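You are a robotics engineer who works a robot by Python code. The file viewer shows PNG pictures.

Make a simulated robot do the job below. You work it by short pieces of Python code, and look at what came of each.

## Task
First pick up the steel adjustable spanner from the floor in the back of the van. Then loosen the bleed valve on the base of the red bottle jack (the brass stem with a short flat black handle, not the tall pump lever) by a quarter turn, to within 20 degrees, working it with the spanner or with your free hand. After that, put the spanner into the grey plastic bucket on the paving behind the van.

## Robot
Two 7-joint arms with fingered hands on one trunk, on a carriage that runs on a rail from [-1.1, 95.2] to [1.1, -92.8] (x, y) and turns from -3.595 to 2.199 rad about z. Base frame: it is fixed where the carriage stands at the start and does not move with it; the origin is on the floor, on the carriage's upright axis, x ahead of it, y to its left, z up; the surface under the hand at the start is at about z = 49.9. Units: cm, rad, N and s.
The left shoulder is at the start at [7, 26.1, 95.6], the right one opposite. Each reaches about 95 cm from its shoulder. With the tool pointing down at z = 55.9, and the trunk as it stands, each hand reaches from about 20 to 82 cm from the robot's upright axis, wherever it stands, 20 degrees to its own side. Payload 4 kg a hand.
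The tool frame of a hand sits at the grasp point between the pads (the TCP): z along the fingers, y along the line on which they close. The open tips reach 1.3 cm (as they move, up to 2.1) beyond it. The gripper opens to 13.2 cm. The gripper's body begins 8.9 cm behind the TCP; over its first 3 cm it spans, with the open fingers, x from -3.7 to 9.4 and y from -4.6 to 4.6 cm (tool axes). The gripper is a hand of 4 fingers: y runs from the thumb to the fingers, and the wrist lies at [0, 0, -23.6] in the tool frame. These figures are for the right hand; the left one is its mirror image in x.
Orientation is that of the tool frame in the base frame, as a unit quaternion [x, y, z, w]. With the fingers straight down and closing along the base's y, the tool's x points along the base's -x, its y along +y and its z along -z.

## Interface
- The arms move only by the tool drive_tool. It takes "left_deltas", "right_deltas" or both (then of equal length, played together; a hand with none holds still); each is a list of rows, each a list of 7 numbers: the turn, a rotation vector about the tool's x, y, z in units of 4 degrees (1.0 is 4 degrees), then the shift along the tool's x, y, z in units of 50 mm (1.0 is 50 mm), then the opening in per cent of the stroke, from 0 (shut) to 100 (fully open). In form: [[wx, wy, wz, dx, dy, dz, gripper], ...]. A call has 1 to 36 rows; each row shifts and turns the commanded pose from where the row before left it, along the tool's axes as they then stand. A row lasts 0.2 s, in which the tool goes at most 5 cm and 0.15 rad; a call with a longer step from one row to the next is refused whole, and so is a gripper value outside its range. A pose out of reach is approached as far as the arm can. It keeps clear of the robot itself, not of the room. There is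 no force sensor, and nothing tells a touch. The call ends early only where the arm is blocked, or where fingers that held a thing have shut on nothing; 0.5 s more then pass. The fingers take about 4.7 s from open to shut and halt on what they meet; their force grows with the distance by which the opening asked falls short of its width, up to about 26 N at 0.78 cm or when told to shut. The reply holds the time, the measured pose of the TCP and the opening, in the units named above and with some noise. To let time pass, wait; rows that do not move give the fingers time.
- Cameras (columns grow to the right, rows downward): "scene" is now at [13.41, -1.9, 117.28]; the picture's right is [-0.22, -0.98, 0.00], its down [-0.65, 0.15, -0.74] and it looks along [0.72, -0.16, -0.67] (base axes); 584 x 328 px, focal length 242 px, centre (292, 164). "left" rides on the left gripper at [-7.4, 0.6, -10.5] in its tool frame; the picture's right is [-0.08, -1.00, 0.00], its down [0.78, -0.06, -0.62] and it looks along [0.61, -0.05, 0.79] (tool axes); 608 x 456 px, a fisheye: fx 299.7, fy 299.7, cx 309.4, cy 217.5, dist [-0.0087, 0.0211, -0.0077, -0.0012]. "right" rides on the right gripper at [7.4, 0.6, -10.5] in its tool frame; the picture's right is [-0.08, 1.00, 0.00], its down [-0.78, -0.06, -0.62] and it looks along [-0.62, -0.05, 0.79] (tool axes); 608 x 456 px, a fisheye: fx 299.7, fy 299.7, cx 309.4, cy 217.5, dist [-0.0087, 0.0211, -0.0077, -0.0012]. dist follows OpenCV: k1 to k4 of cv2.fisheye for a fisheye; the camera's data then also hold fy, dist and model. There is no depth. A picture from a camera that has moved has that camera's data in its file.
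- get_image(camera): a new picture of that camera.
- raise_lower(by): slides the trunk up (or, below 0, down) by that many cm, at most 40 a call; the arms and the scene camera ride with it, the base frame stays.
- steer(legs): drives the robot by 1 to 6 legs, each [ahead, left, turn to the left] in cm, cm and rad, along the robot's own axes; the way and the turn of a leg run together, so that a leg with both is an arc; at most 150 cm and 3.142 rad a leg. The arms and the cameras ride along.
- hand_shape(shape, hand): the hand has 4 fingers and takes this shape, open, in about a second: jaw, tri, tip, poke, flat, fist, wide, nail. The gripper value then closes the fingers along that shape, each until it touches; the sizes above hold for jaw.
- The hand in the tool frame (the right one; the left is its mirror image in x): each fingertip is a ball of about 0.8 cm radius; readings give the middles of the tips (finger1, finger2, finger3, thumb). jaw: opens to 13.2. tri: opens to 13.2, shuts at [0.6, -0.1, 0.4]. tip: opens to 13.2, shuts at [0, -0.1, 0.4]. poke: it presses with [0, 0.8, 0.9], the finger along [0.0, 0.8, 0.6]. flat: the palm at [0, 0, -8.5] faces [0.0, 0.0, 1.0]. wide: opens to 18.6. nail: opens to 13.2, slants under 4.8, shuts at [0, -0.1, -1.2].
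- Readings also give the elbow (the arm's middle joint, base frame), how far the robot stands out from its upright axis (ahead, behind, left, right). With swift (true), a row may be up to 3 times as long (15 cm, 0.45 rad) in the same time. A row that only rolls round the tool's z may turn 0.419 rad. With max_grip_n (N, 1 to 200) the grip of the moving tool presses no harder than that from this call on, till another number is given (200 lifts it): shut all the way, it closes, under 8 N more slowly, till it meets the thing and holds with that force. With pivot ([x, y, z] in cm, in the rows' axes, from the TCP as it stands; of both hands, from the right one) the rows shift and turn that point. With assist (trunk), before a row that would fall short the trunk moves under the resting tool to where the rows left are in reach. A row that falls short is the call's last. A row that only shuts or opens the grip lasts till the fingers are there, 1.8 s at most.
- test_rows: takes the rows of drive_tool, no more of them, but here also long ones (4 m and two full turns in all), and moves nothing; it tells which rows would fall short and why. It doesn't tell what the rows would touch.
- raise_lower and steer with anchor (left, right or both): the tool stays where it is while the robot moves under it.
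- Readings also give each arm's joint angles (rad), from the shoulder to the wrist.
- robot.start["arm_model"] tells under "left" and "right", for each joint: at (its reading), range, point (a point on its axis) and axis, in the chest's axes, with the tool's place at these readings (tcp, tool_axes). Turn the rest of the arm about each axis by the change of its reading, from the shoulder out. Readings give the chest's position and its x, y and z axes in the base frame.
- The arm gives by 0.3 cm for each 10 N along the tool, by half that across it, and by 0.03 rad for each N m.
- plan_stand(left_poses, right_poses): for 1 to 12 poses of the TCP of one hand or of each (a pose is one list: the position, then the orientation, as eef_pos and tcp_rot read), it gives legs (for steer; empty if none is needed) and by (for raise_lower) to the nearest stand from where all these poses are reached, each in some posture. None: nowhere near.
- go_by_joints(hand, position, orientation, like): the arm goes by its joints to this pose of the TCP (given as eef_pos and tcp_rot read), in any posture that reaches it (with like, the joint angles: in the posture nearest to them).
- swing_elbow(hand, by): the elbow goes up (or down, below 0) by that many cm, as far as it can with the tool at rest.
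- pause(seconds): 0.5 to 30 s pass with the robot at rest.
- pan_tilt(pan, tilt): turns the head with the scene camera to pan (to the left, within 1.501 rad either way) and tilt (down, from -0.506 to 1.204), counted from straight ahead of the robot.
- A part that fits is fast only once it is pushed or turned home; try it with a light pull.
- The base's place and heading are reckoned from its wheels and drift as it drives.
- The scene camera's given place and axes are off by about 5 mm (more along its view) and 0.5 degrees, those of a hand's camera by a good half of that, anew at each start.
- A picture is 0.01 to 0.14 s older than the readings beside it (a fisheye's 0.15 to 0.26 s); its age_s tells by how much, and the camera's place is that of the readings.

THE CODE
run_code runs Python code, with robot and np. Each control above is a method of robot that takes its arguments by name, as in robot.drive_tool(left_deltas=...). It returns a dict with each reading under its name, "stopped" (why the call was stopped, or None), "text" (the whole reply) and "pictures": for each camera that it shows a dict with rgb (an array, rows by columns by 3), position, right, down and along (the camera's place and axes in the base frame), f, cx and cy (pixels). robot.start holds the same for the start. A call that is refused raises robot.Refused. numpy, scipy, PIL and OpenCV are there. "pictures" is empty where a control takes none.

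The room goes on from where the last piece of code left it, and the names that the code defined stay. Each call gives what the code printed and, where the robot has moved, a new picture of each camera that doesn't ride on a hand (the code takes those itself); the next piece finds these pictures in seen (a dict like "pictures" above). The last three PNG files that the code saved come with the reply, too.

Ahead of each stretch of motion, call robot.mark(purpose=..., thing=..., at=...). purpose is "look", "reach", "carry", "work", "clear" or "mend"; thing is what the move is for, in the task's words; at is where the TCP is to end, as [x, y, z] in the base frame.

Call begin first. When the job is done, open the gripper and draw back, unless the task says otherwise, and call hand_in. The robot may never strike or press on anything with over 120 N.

Request:
begin()

```text
The code runs in /workdir/runs/start0.
time: 0.0
left_eef_pos: [66.19, 22.5, 89.8]
left_tcp_rot: [0.0, 1.0, 0.0, 0.001]
left_width: 13.19
left_shape: jaw
left_fingertips: [[-2.35, 7.33, 0.47], [-0.01, 7.35, 0.52], [2.32, 7.43, 0.57], [0.02, -7.57, 0.43]]
left_joint angles: [1.644, 0.496, -1.171, 1.438, 1.58, -2.011, 2.527]
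left_elbow: [40.97, 41.22, 99.19]
right_eef_pos: [63.01, -22.89, 89.76]
right_tcp_rot: [0.0, 1.0, 0.0, -0.001]
right_width: 13.19
right_shape: jaw
right_fingertips: [[2.33, 7.4, 0.49], [-0.04, 7.39, 0.44], [-2.29, 7.48, 0.55], [0.03, -7.55, 0.36]]
right_joint angles: [1.656, 0.543, -1.168, 1.159, -1.688, 2.009, 2.176]
right_elbow: [40.07, -42.94, 100.06]
trunk travel left (down, up): [-43.3, 50.7]
robot x, y, heading: [0.19, 0.18, -0.004]
stands out: [76.1, 21.8, 116.3, 113.9]
chest position: [0.06, 0.0, 95.68]
chest axes: [[1.0, 0.0, 0.0], [0.0, 1.0, 0.0], [0.0, 0.0, 1.0]]
head pan, tilt: [-0.222, 0.735]
at 0 s; pictures: scene
```

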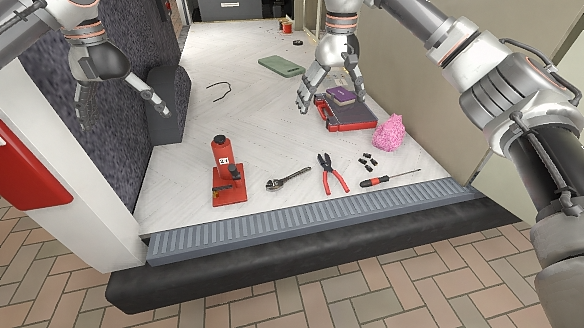

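```python
import cv2, json
from PIL import Image
print({k:(v if k!='pictures' else list(v.keys())) for k,v in robot.start.items()})
def save(p, name, scale=1, crop=None):
    im = p['rgb'] if isinstance(p, dict) else p
    if crop is not None:
        x0,y0,x1,y1=crop; im=im[y0:y1,x0:x1]
    im=Image.fromarray(np.asarray(im).astype(np.uint8))
    if scale!=1: im=im.resize((int(im.width*scale),int(im.height*scale)),Image.LANCZOS)
    im.save(name)
S0=robot.get_image(camera='scene')['pictures']['scene']
L0=robot.get_image(camera='left')['pictures']['left']
R0=robot.get_image(camera='right')['pictures']['right']
for p in (S0,L0,R0): print({k:v for k,v in p.items() if k!='rgb'})
save(S0,'s0.png',3); save(L0,'l0.png',2); save(R0,'r0.png',2)
```

```text
{'stopped': None, 'text': 'time: 0.0\nleft_eef_pos: [66.19, 22.5, 89.8]\nleft_tcp_rot: [0.0, 1.0, 0.0, 0.001]\nleft_width: 13.19\nleft_shape: jaw\nleft_fingertips: [[-2.35, 7.33, 0.47], [-0.01, 7.35, 0.52], [2.32, 7.43, 0.57], [0.02, -7.57, 0.43]]\nleft_joint angles: [1.644, 0.496, -1.171, 1.438, 1.58, -2.011, 2.527]\nleft_elbow: [40.97, 41.22, 99.19]\nright_eef_pos: [63.01, -22.89, 89.76]\nright_tcp_rot: [0.0, 1.0, 0.0, -0.001]\nright_width: 13.19\nright_shape: jaw\nright_fingertips: [[2.33, 7.4, 0.49], [-0.04, 7.39, 0.44], [-2.29, 7.48, 0.55], [0.03, -7.55, 0.36]]\nright_joint angles: [1.656, 0.543, -1.168, 1.159, -1.688, 2.009, 2.176]\nright_elbow: [40.07, -42.94, 100.06]\ntrunk travel left (down, up): [-43.3, 50.7]\nrobot x, y, heading: [0.19, 0.18, -0.004]\nstands out: [76.1, 21.8, 116.3, 113.9]\nchest position: [0.06, 0.0, 95.68]\nchest axes: [[1.0, 0.0, 0.0], [0.0, 1.0, 0.0], [0.0, 0.0, 1.0]]\nhead pan, tilt: [-0.222, 0.735]', 'time': 0.0, 'left_eef_pos': [66.19, 22.5, 89.8], 'left_tcp_rot': [0.0, 1.0, 0.0, 0.001], 'left_width':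 13.19, 'left_shape': 'jaw', 'left_fingertips': [[-2.35, 7.33, 0.47], [-0.01, 7.35, 0.52], [2.32, 7.43, 0.57], [0.02, -7.57, 0.43]], 'left_joint angles': [1.644, 0.496, -1.171, 1.438, 1.58, -2.011, 2.527], 'left_elbow': [40.97, 41.22, 99.19], 'right_eef_pos': [63.01, -22.89, 89.76], 'right_tcp_rot': [0.0, 1.0, 0.0, -0.001], 'right_width': 13.19, 'right_shape': 'jaw', 'right_fingertips': [[2.33, 7.4, 0.49], [-0.04, 7.39, 0.44], [-2.29, 7.48, 0.55], [0.03, -7.55, 0.36]], 'right_joint angles': [1.656, 0.543, -1.168, 1.159, -1.688, 2.009, 2.176], 'right_elbow': [40.07, -42.94, 100.06], 'trunk travel left (down, up)': [-43.3, 50.7], 'robot x, y, heading': [0.19, 0.18, -0.004], 'stands out': [76.1, 21.8, 116.3, 113.9], 'chest position': [0.06, 0.0, 95.68], 'chest axes': [[1.0, 0.0, 0.0], [0.0, 1.0, 0.0], [0.0, 0.0, 1.0]], 'head pan, tilt': [-0.222, 0.735], 'pictures': ['scene', 'right', 'left'], 'arm_model': {'left': {'at': [1.6441, 0.4955, -1.17077, 1.43745, 1.5797, -2.0101, 2.52793], 'range': [[-1.15192, 2.96706], [-0.40143, 2.56563], [-2.56563, 2.56563], [0.03491, 2.51327], [-2.86234, 2.86234], [-2.00713, 2.00713], [-3.00197, 3.00197]], 'point': [[7.0, 18.79, 0.0], [7.0, 26.1, 0.0], [16.81, 31.42, 0.72], [40.97, 41.28, 3.72], [49.04, 35.27, 8.24], [66.04, 22.37, 17.79], [66.04, 22.37, 12.29]], 'axis': [[0.0, -1.0, 0.0], [-0.0732, 0.0, 0.9973], [-0.8774, -0.4754, -0.0644], [0.252, -0.3426, -0.905], [-0.5212, 0.7399, -0.4252], [-0.8176, -0.5758, 0.0001], [0.0001, 0.0, 1.0]], 'slides': [False, False, False, False, False, False, False], 'tcp': [66.04, 22.37, -5.84], 'tool_axes': [[-1.0, 0.0001, 0.0001], [0.0001, 1.0, 0.0], [-0.0001, 0.0, -1.0]]}, 'right': {'at': [1.65684, 0.54245, -1.16797, 1.15925, -1.68738, 2.00922, 2.17695], 'range': [[-1.15192, 2.96706], [-0.40143, 2.56563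], [-2.56563, 2.56563], [0.03491, 2.51327], [-2.86234, 2.86234], [-2.00713, 2.00713], [-3.00197, 3.00197]], 'point': [[7.0, -18.79, 0.0], [7.0, -26.1, 0.0], [16.54, -31.87, 0.82], [40.17, -42.87, 4.09], [49.94, -39.89, 8.25], [62.97, -22.98, 17.8], [62.97, -22.98, 12.3]], 'axis': [[0.0, -1.0, 0.0], [0.0859, 0.0, -0.9963], [0.8533, -0.5162, 0.0735], [-0.2806, -0.3358, 0.8991], [0.7441, 0.5156, 0.4248], [-0.5695, 0.822, 0.0], [0.0003, 0.0002, -1.0]], 'slides': [False, False, False, False, False, False, False], 'tcp': [62.98, -22.98, -5.84], 'tool_axes': [[-1.0, 0.0002, -0.0003], [0.0002, 1.0, 0.0002], [0.0003, 0.0002, -1.0]]}}}
{'position': array([ 13.41,  -1.9 , 117.28]), 'right': array([-0.2206, -0.9754,  0.    ]), 'down': array([-0.6537,  0.1478, -0.7422]), 'along': array([ 0.7239, -0.1637, -0.6702]), 'f': 241.9, 'cx': 292.0, 'cy': 164.0, 'age_s': 0.039}
{'position': array([ 73.45,  23.07, 100.32]), 'right': array([ 7.620e-02, -9.971e-01, -5.000e-04]), 'down': array([-0.7842, -0.0603,  0.6177]), 'along': array([-0.6159, -0.0467, -0.7864]), 'f': 299.7, 'cx': 309.4, 'cy': 217.5, 'fy': 299.7, 'dist': array([-0.0087,  0.0211, -0.0077, -0.0012]), 'model': 'fisheye', 'age_s': 0.179}
{'position': array([ 55.58, -22.44, 100.38]), 'right': array([7.660e-02, 9.971e-01, 3.000e-04]), 'down': array([ 0.7848, -0.0605,  0.6169]), 'along': array([ 0.6151, -0.0471, -0.787 ]), 'f': 299.7, 'cx': 309.4, 'cy': 217.5, 'fy': 299.7, 'dist': array([-0.0087,  0.0211, -0.0077, -0.0012]), 'model': 'fisheye', 'age_s': 0.205}
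at 0 s; pictures: s0.png, l0.png, r0.png
```

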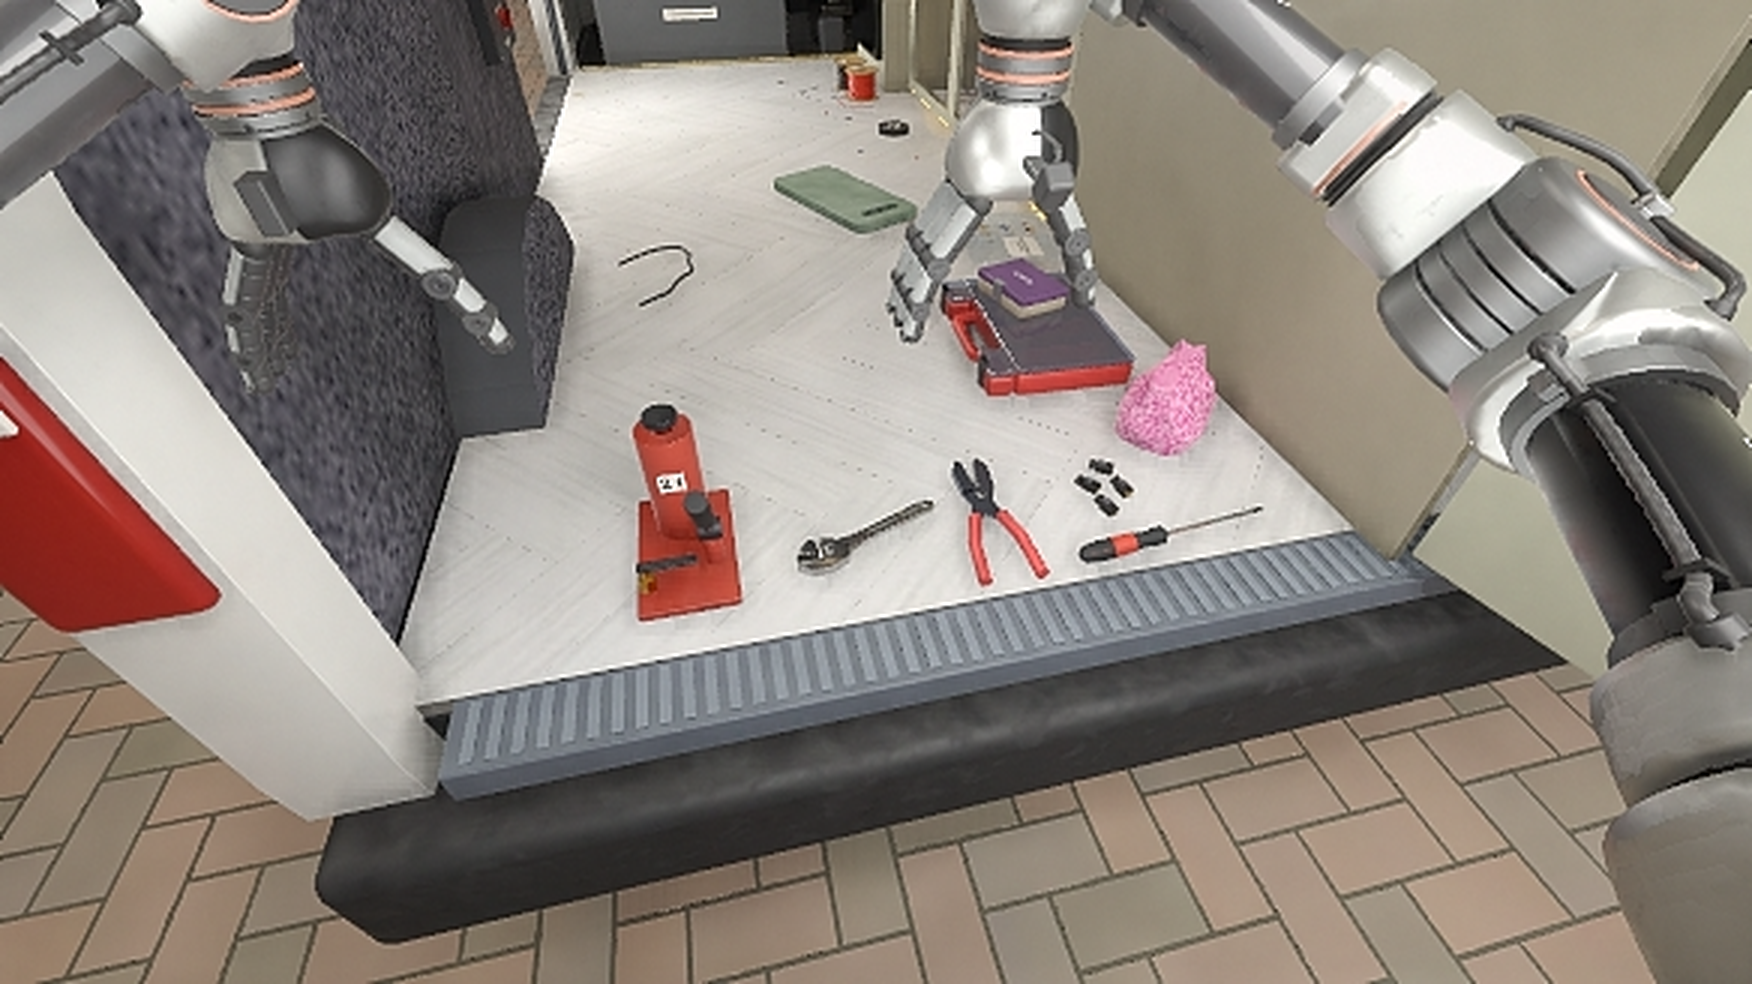

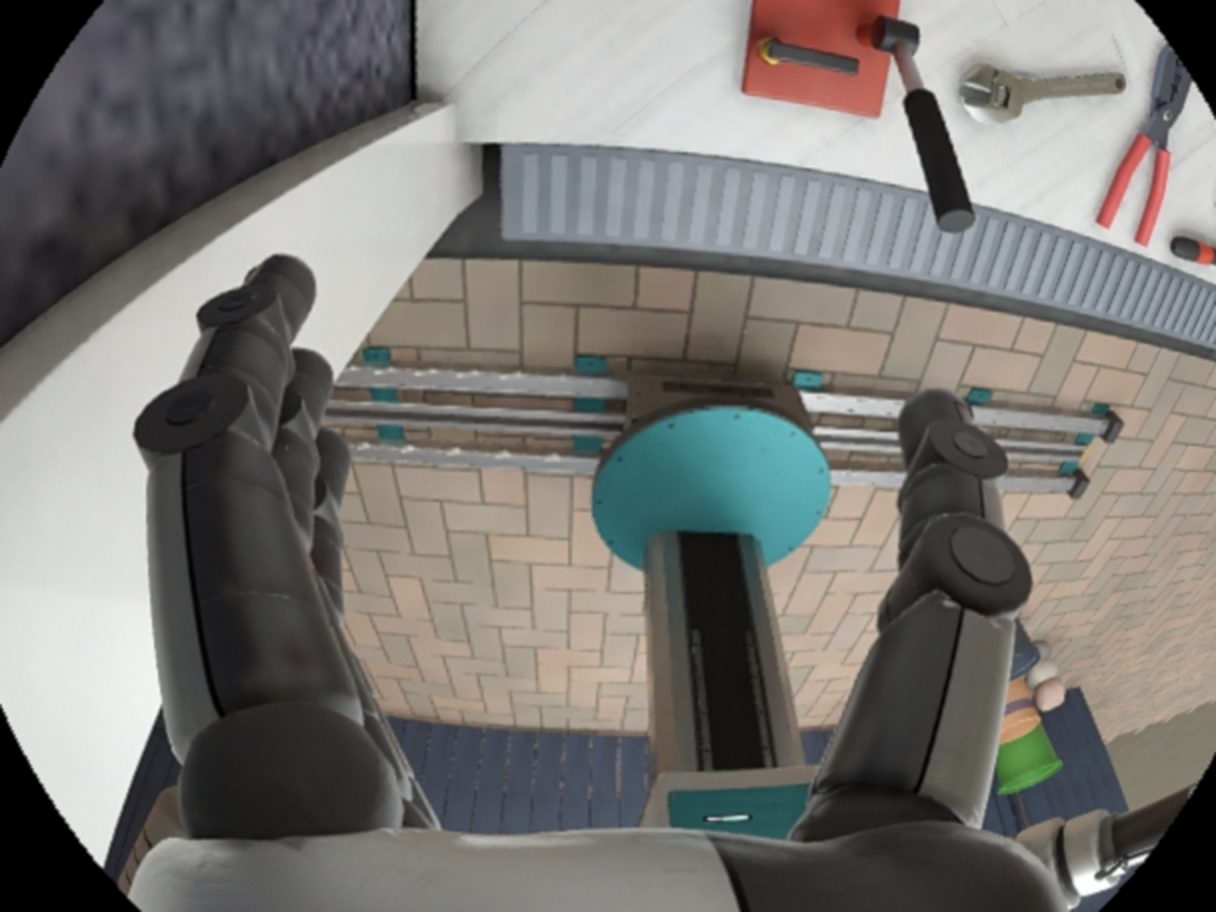

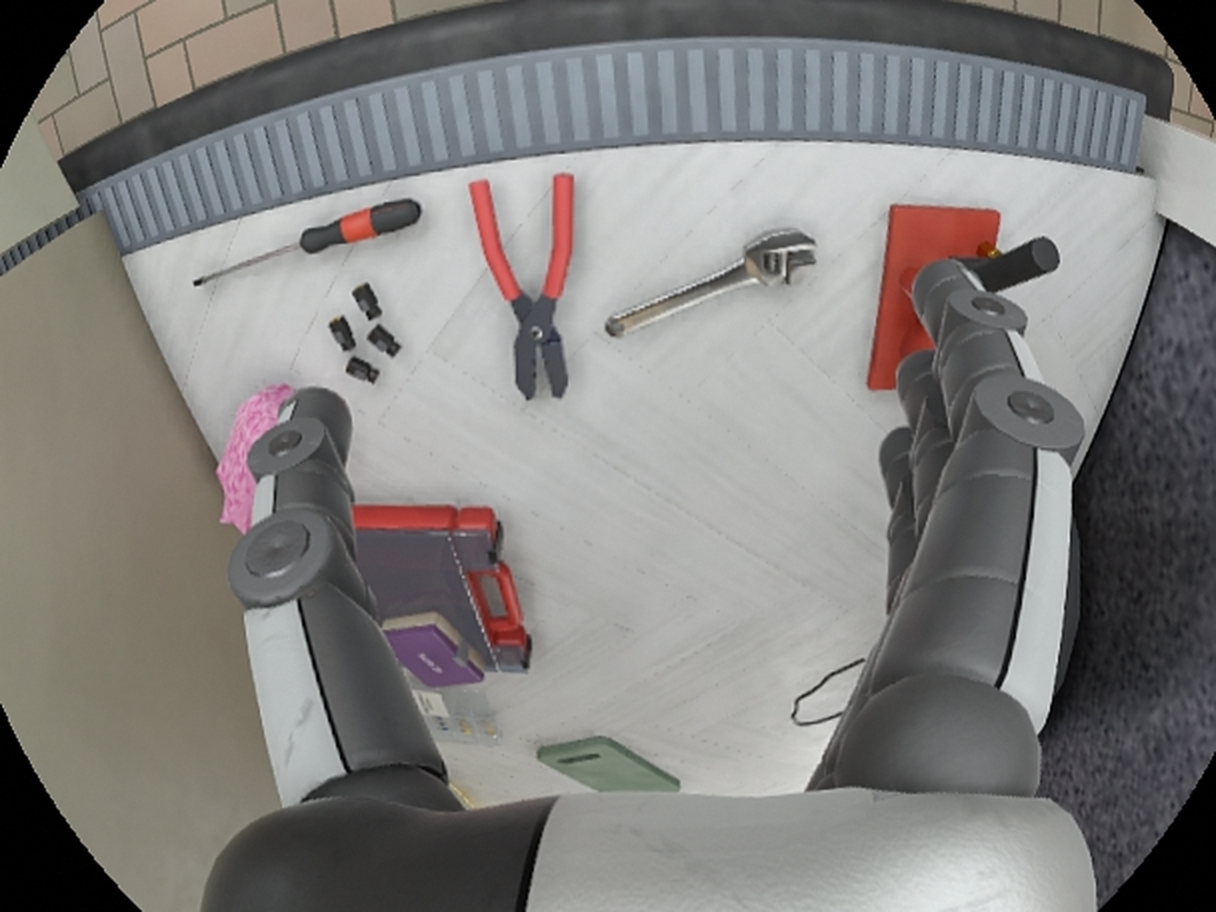

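```python
from scipy.spatial.transform import Rotation as Rot
np.set_printoptions(precision=2,suppress=True)
def ray(p,u,v):
    if p.get('model')=='fisheye':
        x=(u-p['cx'])/p['f']; y=(v-p['cy'])/p['fy']
        rd=np.hypot(x,y); th=rd; k=p['dist']
        for _ in range(20):
            f=th*(1+k[0]*th**2+k[1]*th**4+k[2]*th**6+k[3]*th**8)-rd
            df=1+3*k[0]*th**2+5*k[1]*th**4+7*k[2]*th**6+9*k[3]*th**8
            th-=f/df
        s=np.sin(th)/max(rd,1e-9)
        d=np.array([x*s,y*s,np.cos(th)])
    else:
        d=np.array([(u-p['cx'])/p['f'],(v-p['cy'])/p['f'],1.0])
    d=d[0]*np.array(p['right'])+d[1]*np.array(p['down'])+d[2]*np.array(p['along'])
    return np.array(p['position'],float), d/np.linalg.norm(d)
def proj(p,P):
    d=np.array(P,float)-np.array(p['position'])
    x,y,z=d@np.array(p['right']),d@np.array(p['down']),d@np.array(p['along'])
    if p.get('model')=='fisheye':
        r=np.hypot(x,y); th=np.arctan2(r,z); k=p['dist']
        rd=th*(1+k[0]*th**2+k[1]*th**4+k[2]*th**6+k[3]*th**8)
        return np.array([p['cx']+p['f']*rd*x/max(r,1e-9),p['cy']+p['fy']*rd*y/max(r,1e-9)])
    return np.array([p['cx']+p['f']*x/z,p['cy']+p['f']*y/z])
def onz(p,u,v,z):
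    o,d=ray(p,u,v); return o+d*(z-o[2])/d[2]
def tri(*obs):
    A=np.zeros((3,3));b=np.zeros(3);rs=[]
    for p,u,v in obs:
        o,d=ray(p,u,v);M=np.eye(3)-np.outer(d,d);A+=M;b+=M@o;rs.append((o,M))
    X=np.linalg.solve(A,b)
    return X,[round(float(np.linalg.norm(M@(X-o))),2) for o,M in rs]
def zoom(p,name,crop,scale,grid=10,pts=None):
    x0,y0,x1,y1=crop
    im=np.asarray(p['rgb'])[y0:y1,x0:x1].astype(np.uint8)
    im=cv2.resize(im,None,fx=scale,fy=scale,interpolation=cv2.INTER_CUBIC).copy()
    # pixel coords: centre of pixel i is at i
    if grid:
        for x in range((x0//grid+1)*grid,x1,grid):
            X=int((x-x0+0.5)*scale); cv2.line(im,(X,0),(X,8),(0,0,255),1); cv2.putText(im,str(x),(X-12,22),0,0.4,(0,0,255),1)
        for y in range((y0//grid+1)*grid,y1,grid):
            Y=int((y-y0+0.5)*scale); cv2.line(im,(0,Y),(8,Y),(0,0,255),1); cv2.putText(im,str(y),(10,Y+4),0,0.4,(0,0,255),1)
    if pts is not None:
        for P in pts:
            u,v=proj(p,P); cv2.circle(im,(int((u-x0+0.5)*scale),int((v-y0+0.5)*scale)),3,(0,255,0),-1)
    Image.fromarray(im).save(name)
zoom(S0,'a.png',(195,125,325,215),10)
zoom(L0,'b.png',(360,0,580,125),6)
zoom(R0,'c.png',(290,90,540,210),6)
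```

```text
at 0 s; pictures: a.png, b.png, c.png
```

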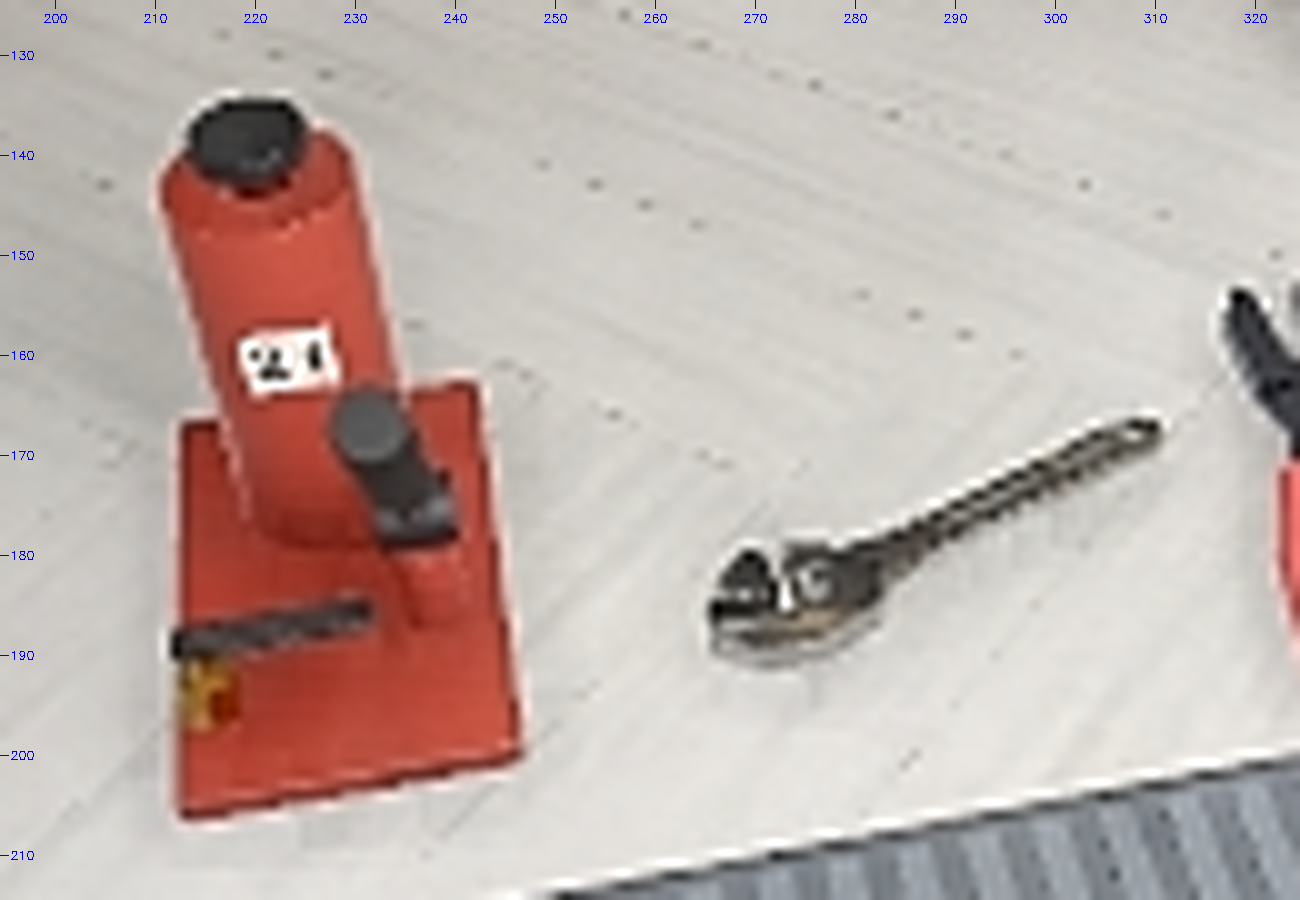

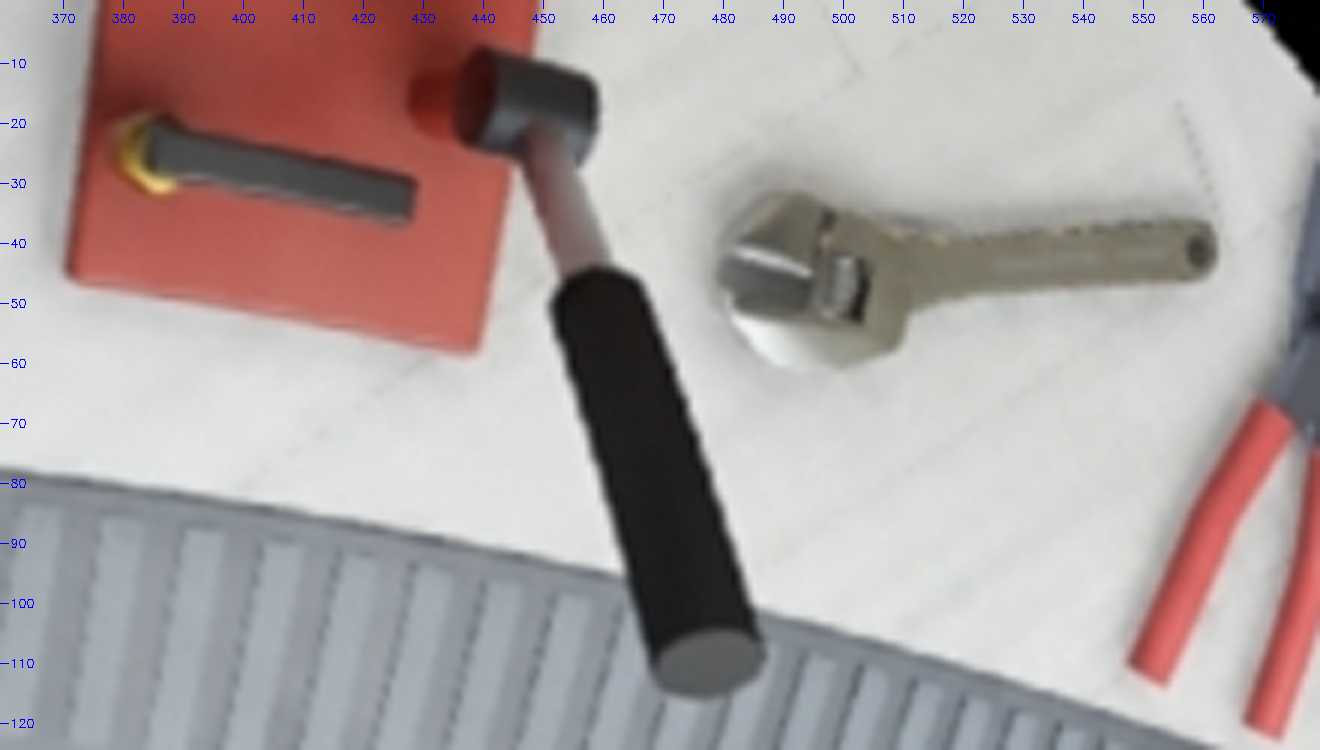

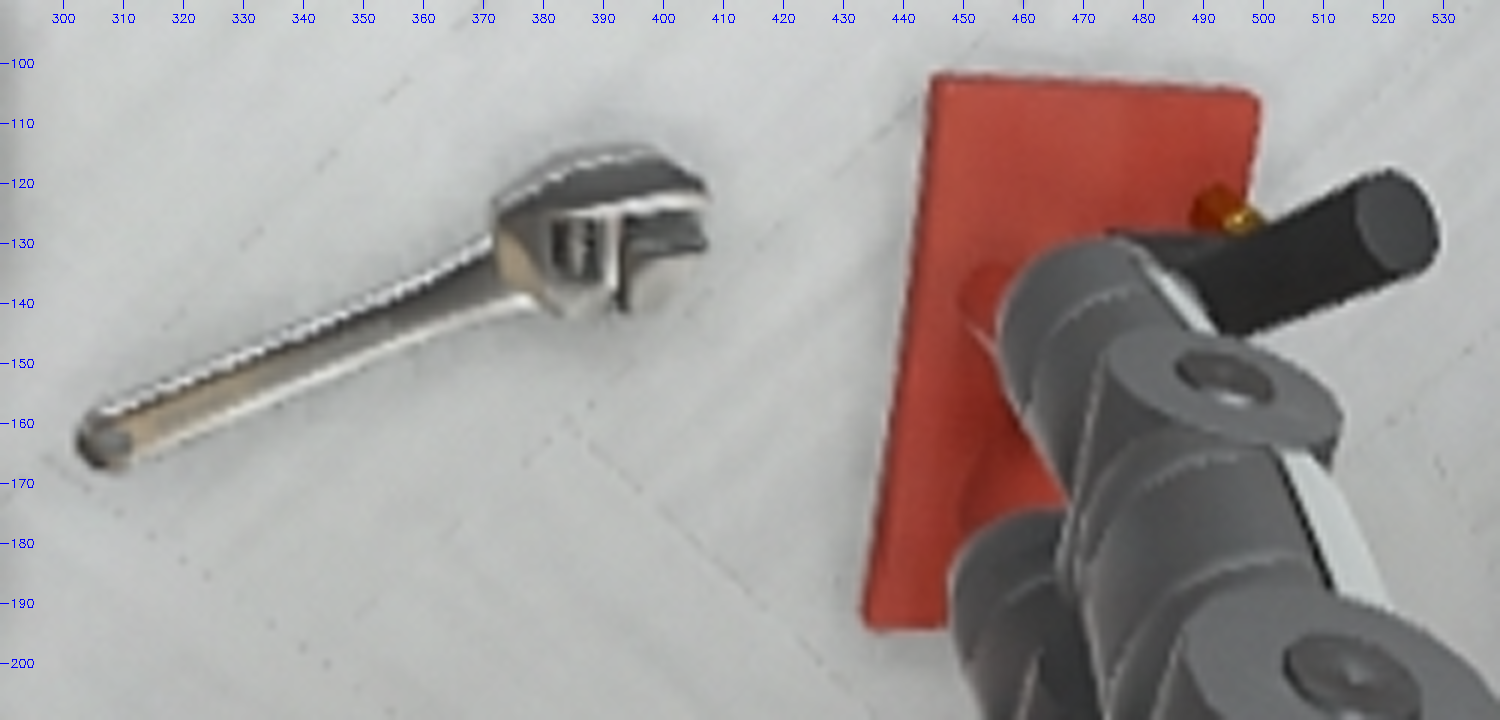

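```python
feat={
'sp_hole':[(S0,308,167.5),(L0,559,41),(R0,307,163)],
'base_FL':[(S0,212.5,205.5),(L0,371,45),(R0,499,105.5)],
'base_FR':[(S0,246.5,199.5),(L0,439,58),(R0,445.5,102.5)],
'base_BR':[(S0,242,163),(R0,434.5,194)],
'lever_top':[(S0,231.3,167),(L0,477.5,110),(R0,522,126.5)],
'handle_tip':[(S0,231.3,185.3),(L0,428.3,33)],
'handle_root':[(S0,211.7,188.6),(L0,384,23.3)],
'socket':[(S0,236,175),(L0,450,17)],
'plier1':[(S0,327.7,194),(L0,551,112),(R0,282,88.5)],
'plier2':[(S0,347.5,191.5),(L0,570.5,121.3),(R0,239.5,91.5)],
'jawtip':[(S0,265.5,187.5),(L0,480.5,48),(R0,407,122.5)],
'stem_bot':[(S0,216,195),(R0,491.5,124)],
}
for k,v in feat.items(): print(k,*tri(*v))
for nm,p,pts in (('S',S0,[(308,167.5),(283,181),(272,185)]),('L',L0,[(559,41),(512,45.5),(494,46)]),('R',R0,[(307,163),(374,134.5),(391,128)])):
    print(nm,[onz(p,u,v,50.7) for u,v in pts])
```

```text
sp_hole [ 81.45 -24.39  50.85] [0.48, 0.18, 0.48]
base_FL [70.24 13.02 50.72] [0.33, 0.11, 0.3]
base_FR [70.27  1.2  50.83] [0.46, 0.14, 0.39]
base_BR [90.61  1.71 50.35] [0.22, 0.22]
lever_top [66.87  3.56 70.1 ] [0.3, 0.17, 0.28]
handle_tip [73.89  5.87 55.74] [0.12, 0.12]
handle_root [74.01 12.58 55.47] [0.05, 0.05]
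socket [77.01  3.77 57.41] [0.24, 0.24]
plier1 [ 66.65 -27.5   51.07] [0.45, 0.22, 0.39]
plier2 [ 66.24 -34.78  51.09] [0.36, 0.2, 0.33]
jawtip [74.06 -6.1  51.25] [0.46, 0.15, 0.41]
stem_bot [74.23 11.76 51.18] [0.42, 0.42]
S [array([ 81.84, -24.01,  50.7 ]), array([ 76.65, -12.69,  50.7 ]), array([75.53, -8.26, 50.7 ])]
L [array([ 81.3 , -24.44,  50.7 ]), array([ 76.38, -13.03,  50.7 ]), array([75.08, -9.15, 50.7 ])]
R [array([ 81.52, -24.87,  50.7 ]), array([ 76.45, -12.42,  50.7 ]), array([75.25, -9.31, 50.7 ])]
at 0 s; pictures: none, as the robot has not moved
```

```python
robot.mark(purpose='look',thing='grey plastic bucket',at=[63.0,-22.9,89.8])
r=robot.pan_tilt(pan=1.0,tilt=0.85)
print(r['text'])
S1=robot.get_image(camera='scene')['pictures']['scene']
save(S1,'a.png',3)
```

```text
time: 1.8
left_eef_pos: [66.19, 22.5, 89.8]
left_tcp_rot: [0.0, 1.0, 0.0, 0.001]
left_width: 13.19
left_shape: jaw
left_fingertips: [[-2.35, 7.33, 0.47], [-0.01, 7.35, 0.52], [2.32, 7.43, 0.57], [0.02, -7.57, 0.43]]
left_joint angles: [1.644, 0.496, -1.171, 1.438, 1.58, -2.011, 2.527]
left_elbow: [40.97, 41.22, 99.19]
right_eef_pos: [63.01, -22.89, 89.76]
right_tcp_rot: [0.0, 1.0, 0.0, -0.001]
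right_width: 13.19
right_shape: jaw
right_fingertips: [[2.33, 7.4, 0.49], [-0.04, 7.39, 0.44], [-2.29, 7.48, 0.55], [0.03, -7.55, 0.36]]
right_joint angles: [1.656, 0.543, -1.168, 1.159, -1.688, 2.009, 2.176]
right_elbow: [40.07, -42.94, 100.06]
trunk travel left (down, up): [-43.3, 50.7]
robot x, y, heading: [0.19, 0.18, -0.004]
stands out: [76.1, 21.8, 116.3, 113.9]
chest position: [0.06, 0.0, 95.68]
chest axes: [[1.0, 0.0, 0.0], [0.0, 1.0, 0.0], [0.0, 0.0, 1.0]]
head pan, tilt: [1.0, 0.852]
at 2 s; pictures: scene, a.png
```

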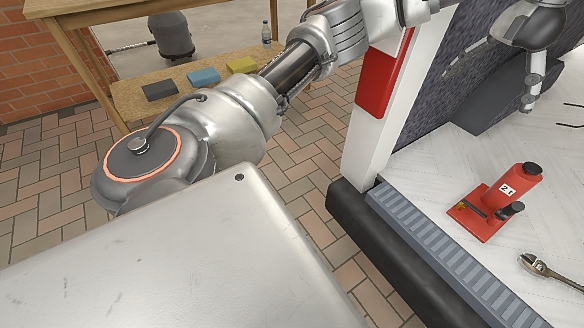

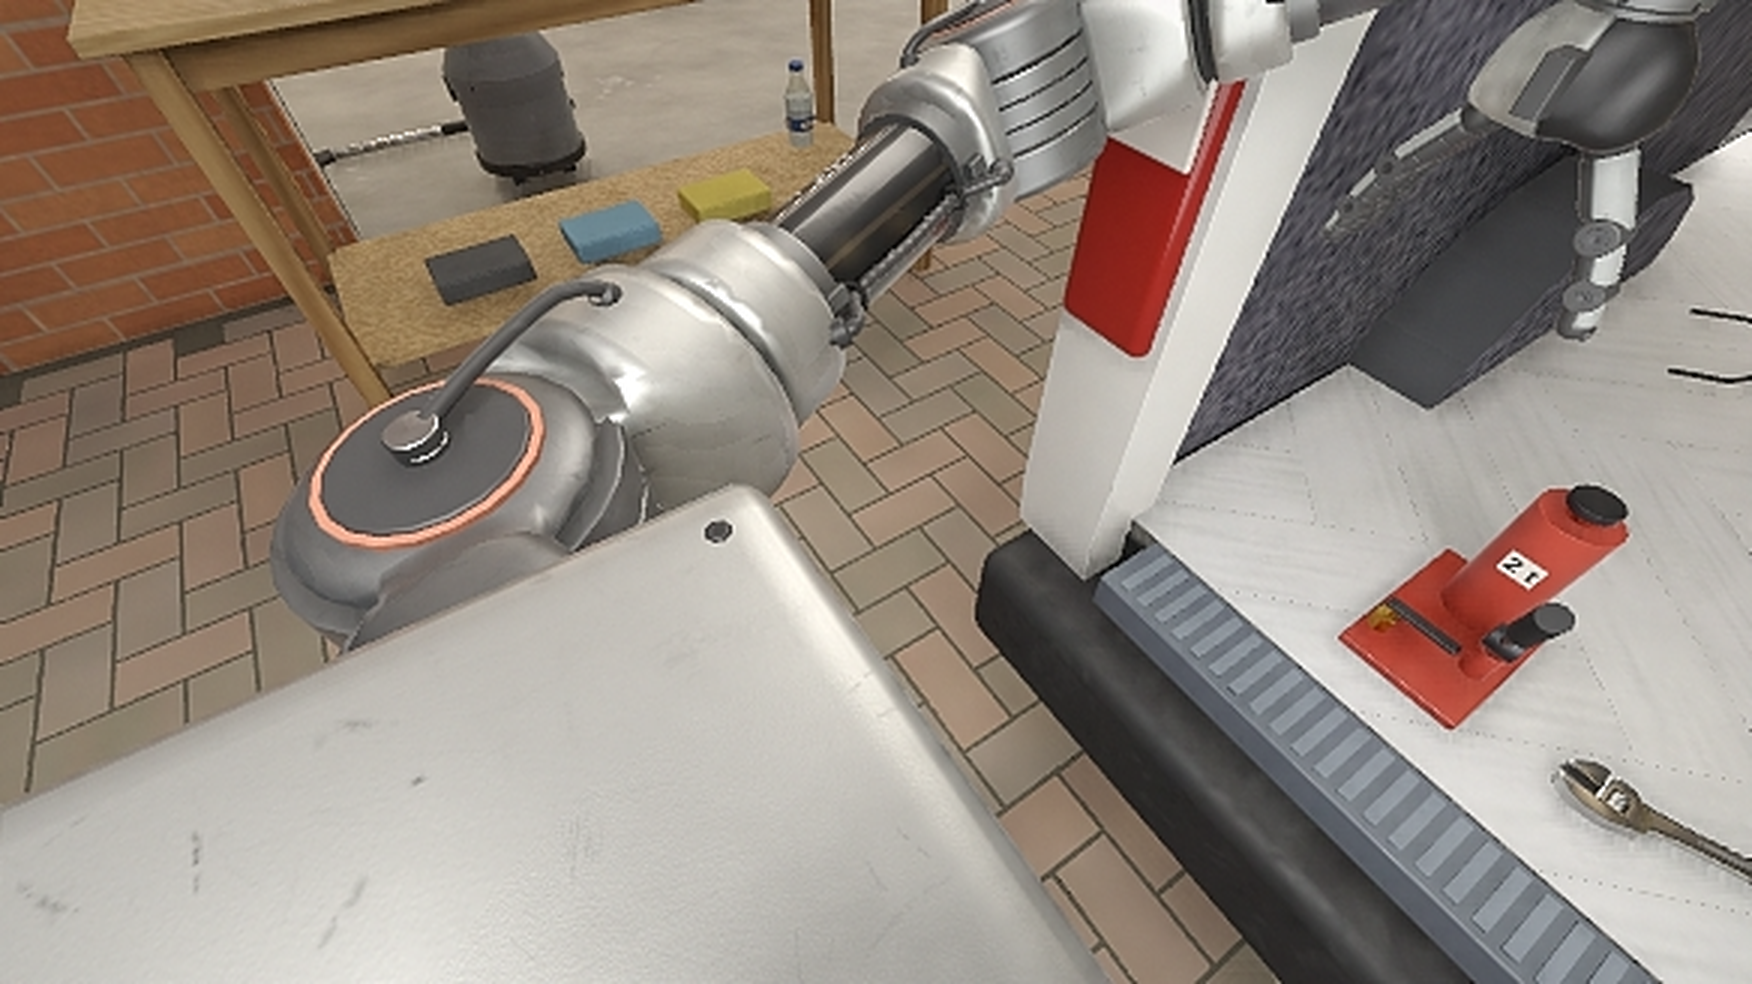

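```python
zoom(L0,'b.png',(440,260,590,420),6)
print(onz(L0,512,328,0),onz(L0,512,328,25),onz(L0,512,370,0))
r=robot.pan_tilt(pan=-1.45,tilt=0.7)
S2=robot.get_image(camera='scene')['pictures']['scene']
save(S2,'a.png',3)
```

```text
[-110.03 -162.01   -0.  ] [ -64.31 -115.88   25.  ] [-220.36 -245.27    0.  ]
at 4 s; pictures: scene, b.png, a.png
```

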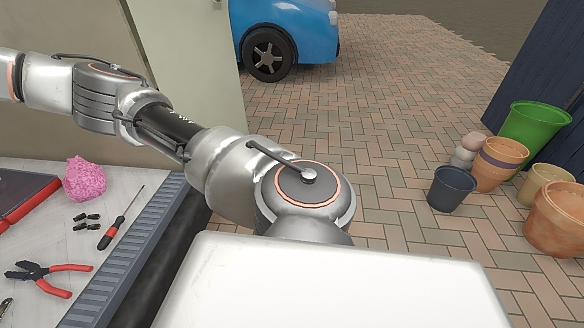

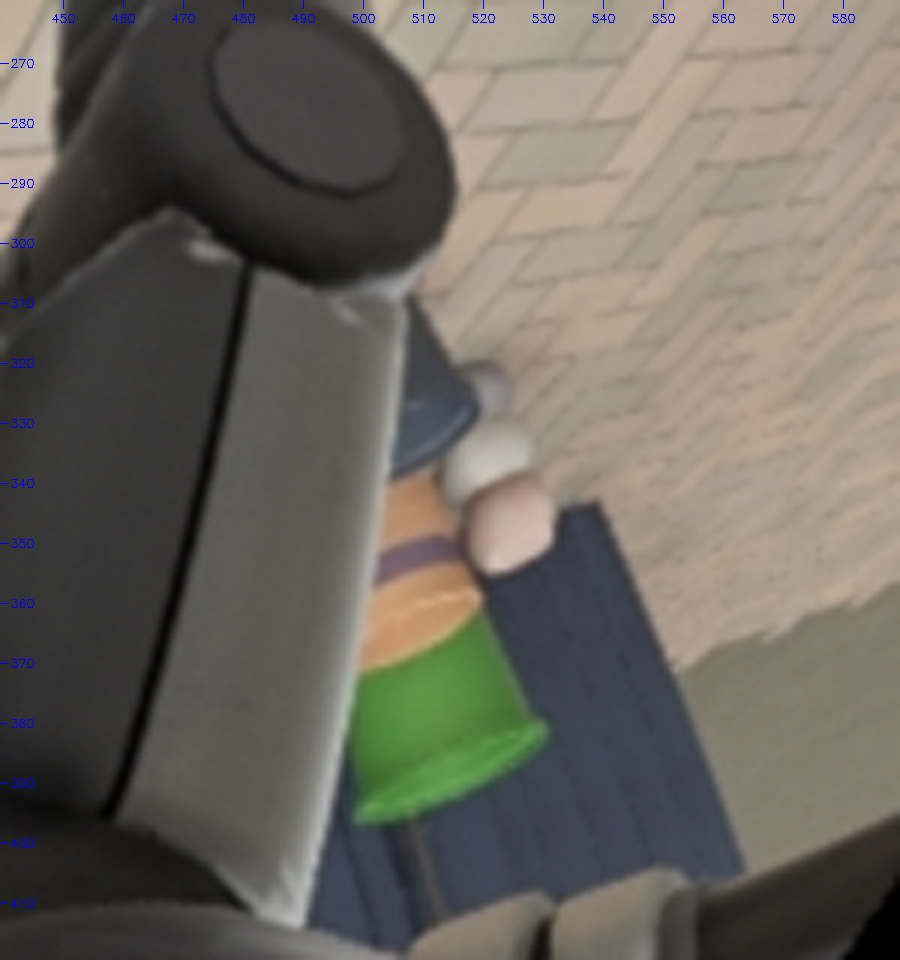

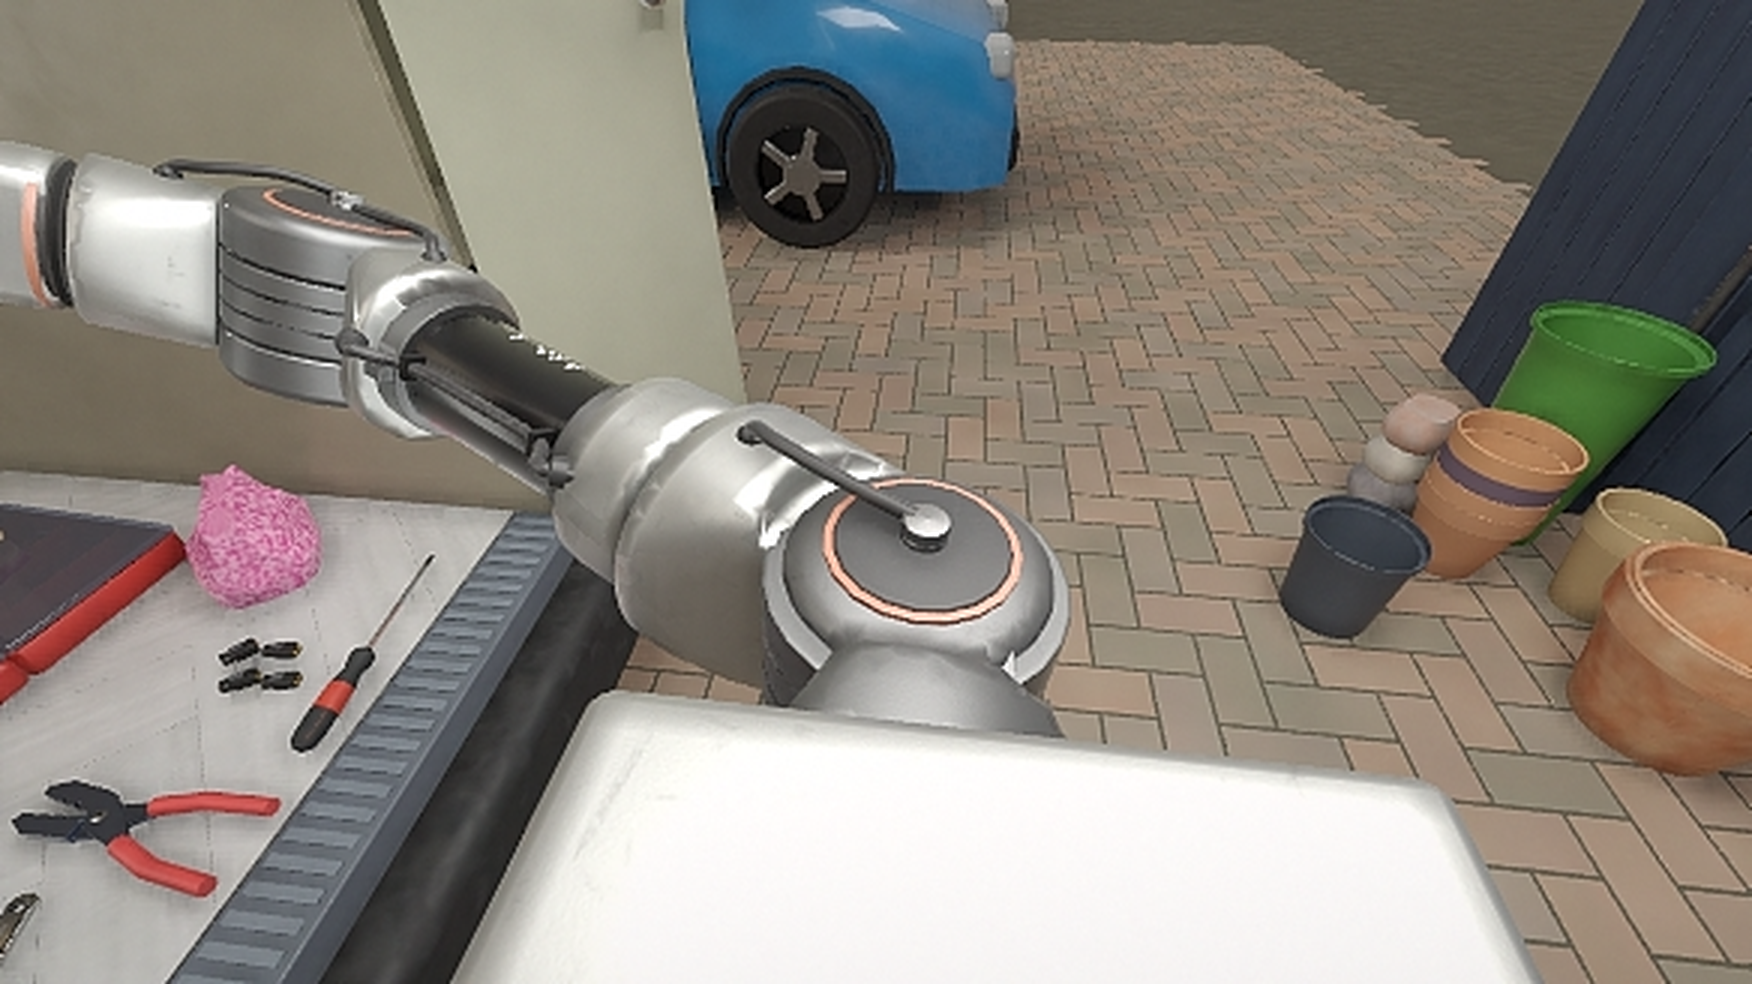

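```python
print({k:v for k,v in S2.items() if k!='rgb'})
zoom(S2,'a.png',(410,120,540,230),9)
zoom(S1,'b.png',(430,150,584,300),7)
print(onz(S2,445,211,0))
```

```text
{'position': array([  6.06,  -8.71, 117.58]), 'right': array([-0.99, -0.12,  0.  ]), 'down': array([-0.08,  0.64, -0.77]), 'along': array([ 0.09, -0.76, -0.64]), 'f': 241.9, 'cx': 292.0, 'cy': 164.0, 'age_s': 0.017}
[ -75.66 -114.3     0.  ]
at 4 s; pictures: a.png, b.png
```

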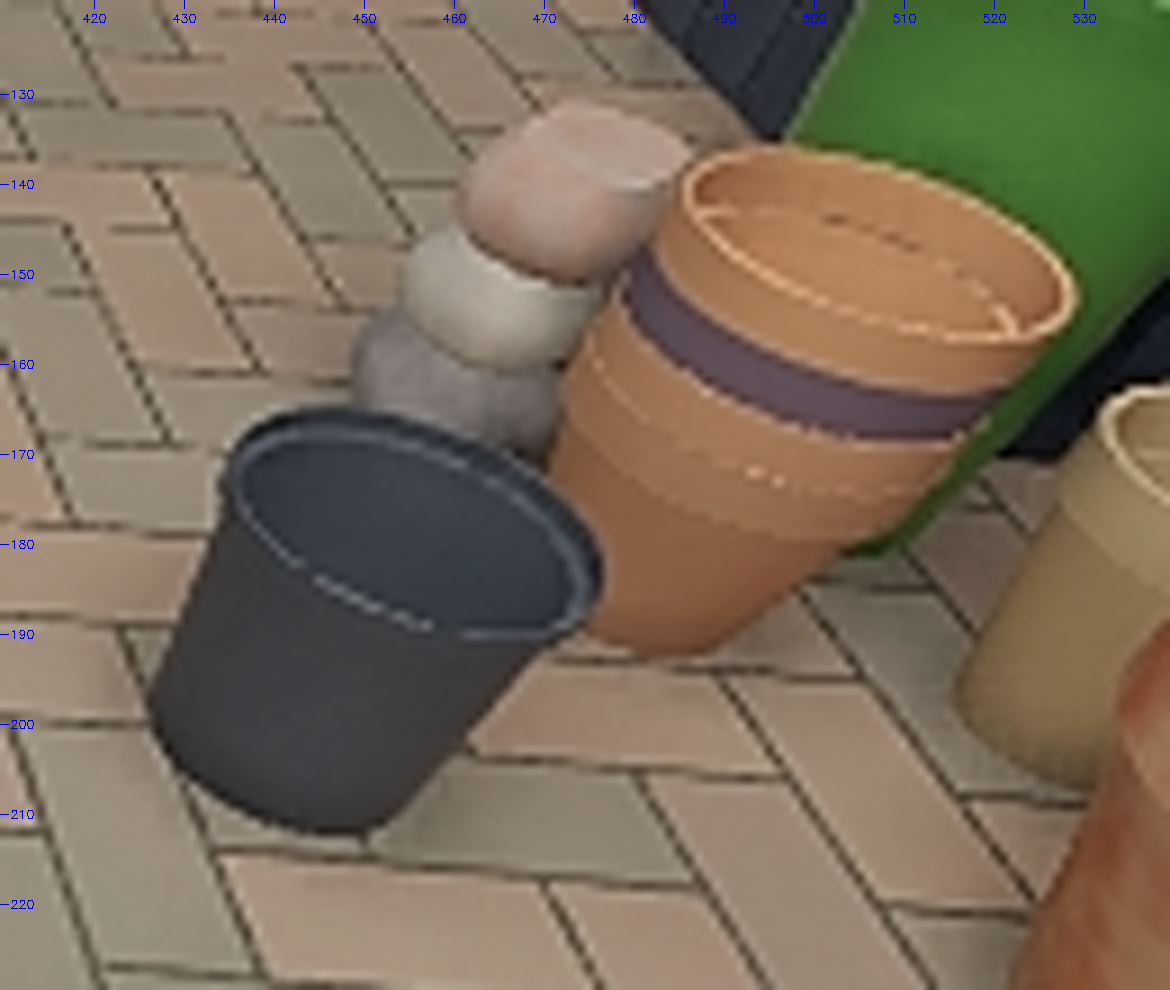

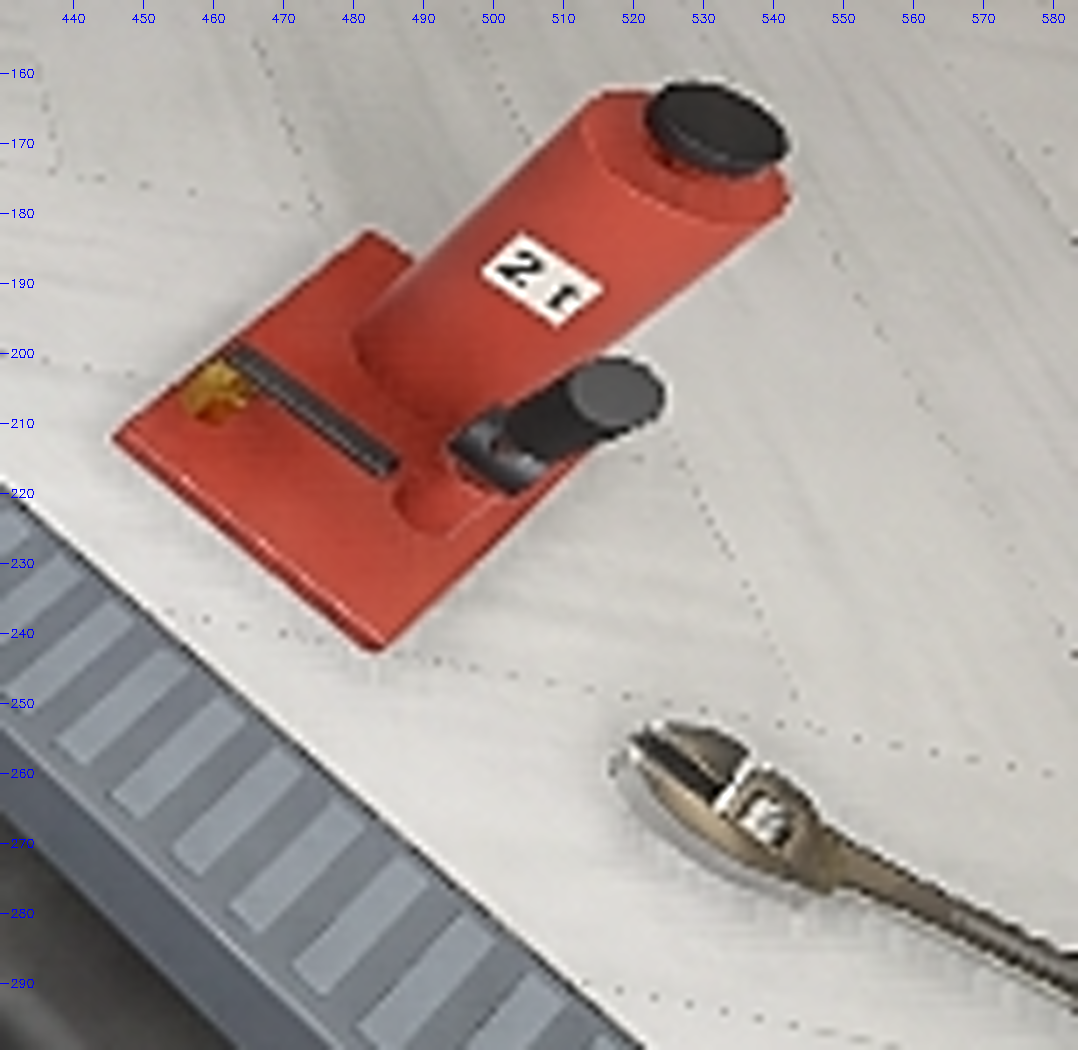

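```python
def projN(p,P):
    d=P-np.array(p['position'])
    x,y,z=d@np.array(p['right']),d@np.array(p['down']),d@np.array(p['along'])
    if p.get('model')=='fisheye':
        r=np.hypot(x,y)+1e-9; th=np.arctan2(r,z); k=p['dist']
        rd=th*(1+k[0]*th**2+k[1]*th**4+k[2]*th**6+k[3]*th**8)
        u=p['cx']+p['f']*rd*x/r; v=p['cy']+p['fy']*rd*y/r; ok=th<1.3
    else:
        u=p['cx']+p['f']*x/z; v=p['cy']+p['f']*y/z; ok=z>0
    return np.where(ok,u,-10),np.where(ok,v,-10)
def ortho(p,xr,yr,z,res,grid=50):
    xs=np.arange(xr[1],xr[0],-res); ys=np.arange(yr[1],yr[0],-res)
    X,Y=np.meshgrid(xs,ys,indexing='ij'); P=np.stack([X,Y,np.full_like(X,z)],-1)
    u,v=projN(p,P)
    im=cv2.remap(np.asarray(p['rgb']).astype(np.uint8),u.astype(np.float32),v.astype(np.float32),cv2.INTER_CUBIC)
    if grid:
        ov=im.copy()
        for x in np.arange(np.ceil(xr[0]/grid)*grid,xr[1],grid):
            i=int(round((xr[1]-x)/res)); cv2.line(ov,(0,i),(im.shape[1],i),(0,255,255),1); cv2.putText(im,'x%g'%x,(2,i-3),0,0.45,(255,0,255),1);cv2.putText(ov,'x%g'%x,(2,i-3),0,0.45,(255,0,255),1)
        for y in np.arange(np.ceil(yr[0]/grid)*grid,yr[1],grid):
            j=int(round((yr[1]-y)/res)); cv2.line(ov,(j,0),(j,im.shape[0]),(0,255,255),1); cv2.putText(im,'y%g'%y,(j+2,12),0,0.45,(255,0,255),1);cv2.putText(ov,'y%g'%y,(j+2,12),0,0.45,(255,0,255),1)
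        im=cv2.addWeighted(im,0.7,ov,0.3,0)
    return im
ims=[ortho(p,(-200.,150.),(-220.,220.),0.,0.6) for p in (L0,S0,S1,S2)]
Image.fromarray(np.vstack([np.hstack(ims[:2]),np.hstack(ims[2:])])).save('a.png')
```

```text
at 4 s; pictures: a.png
```

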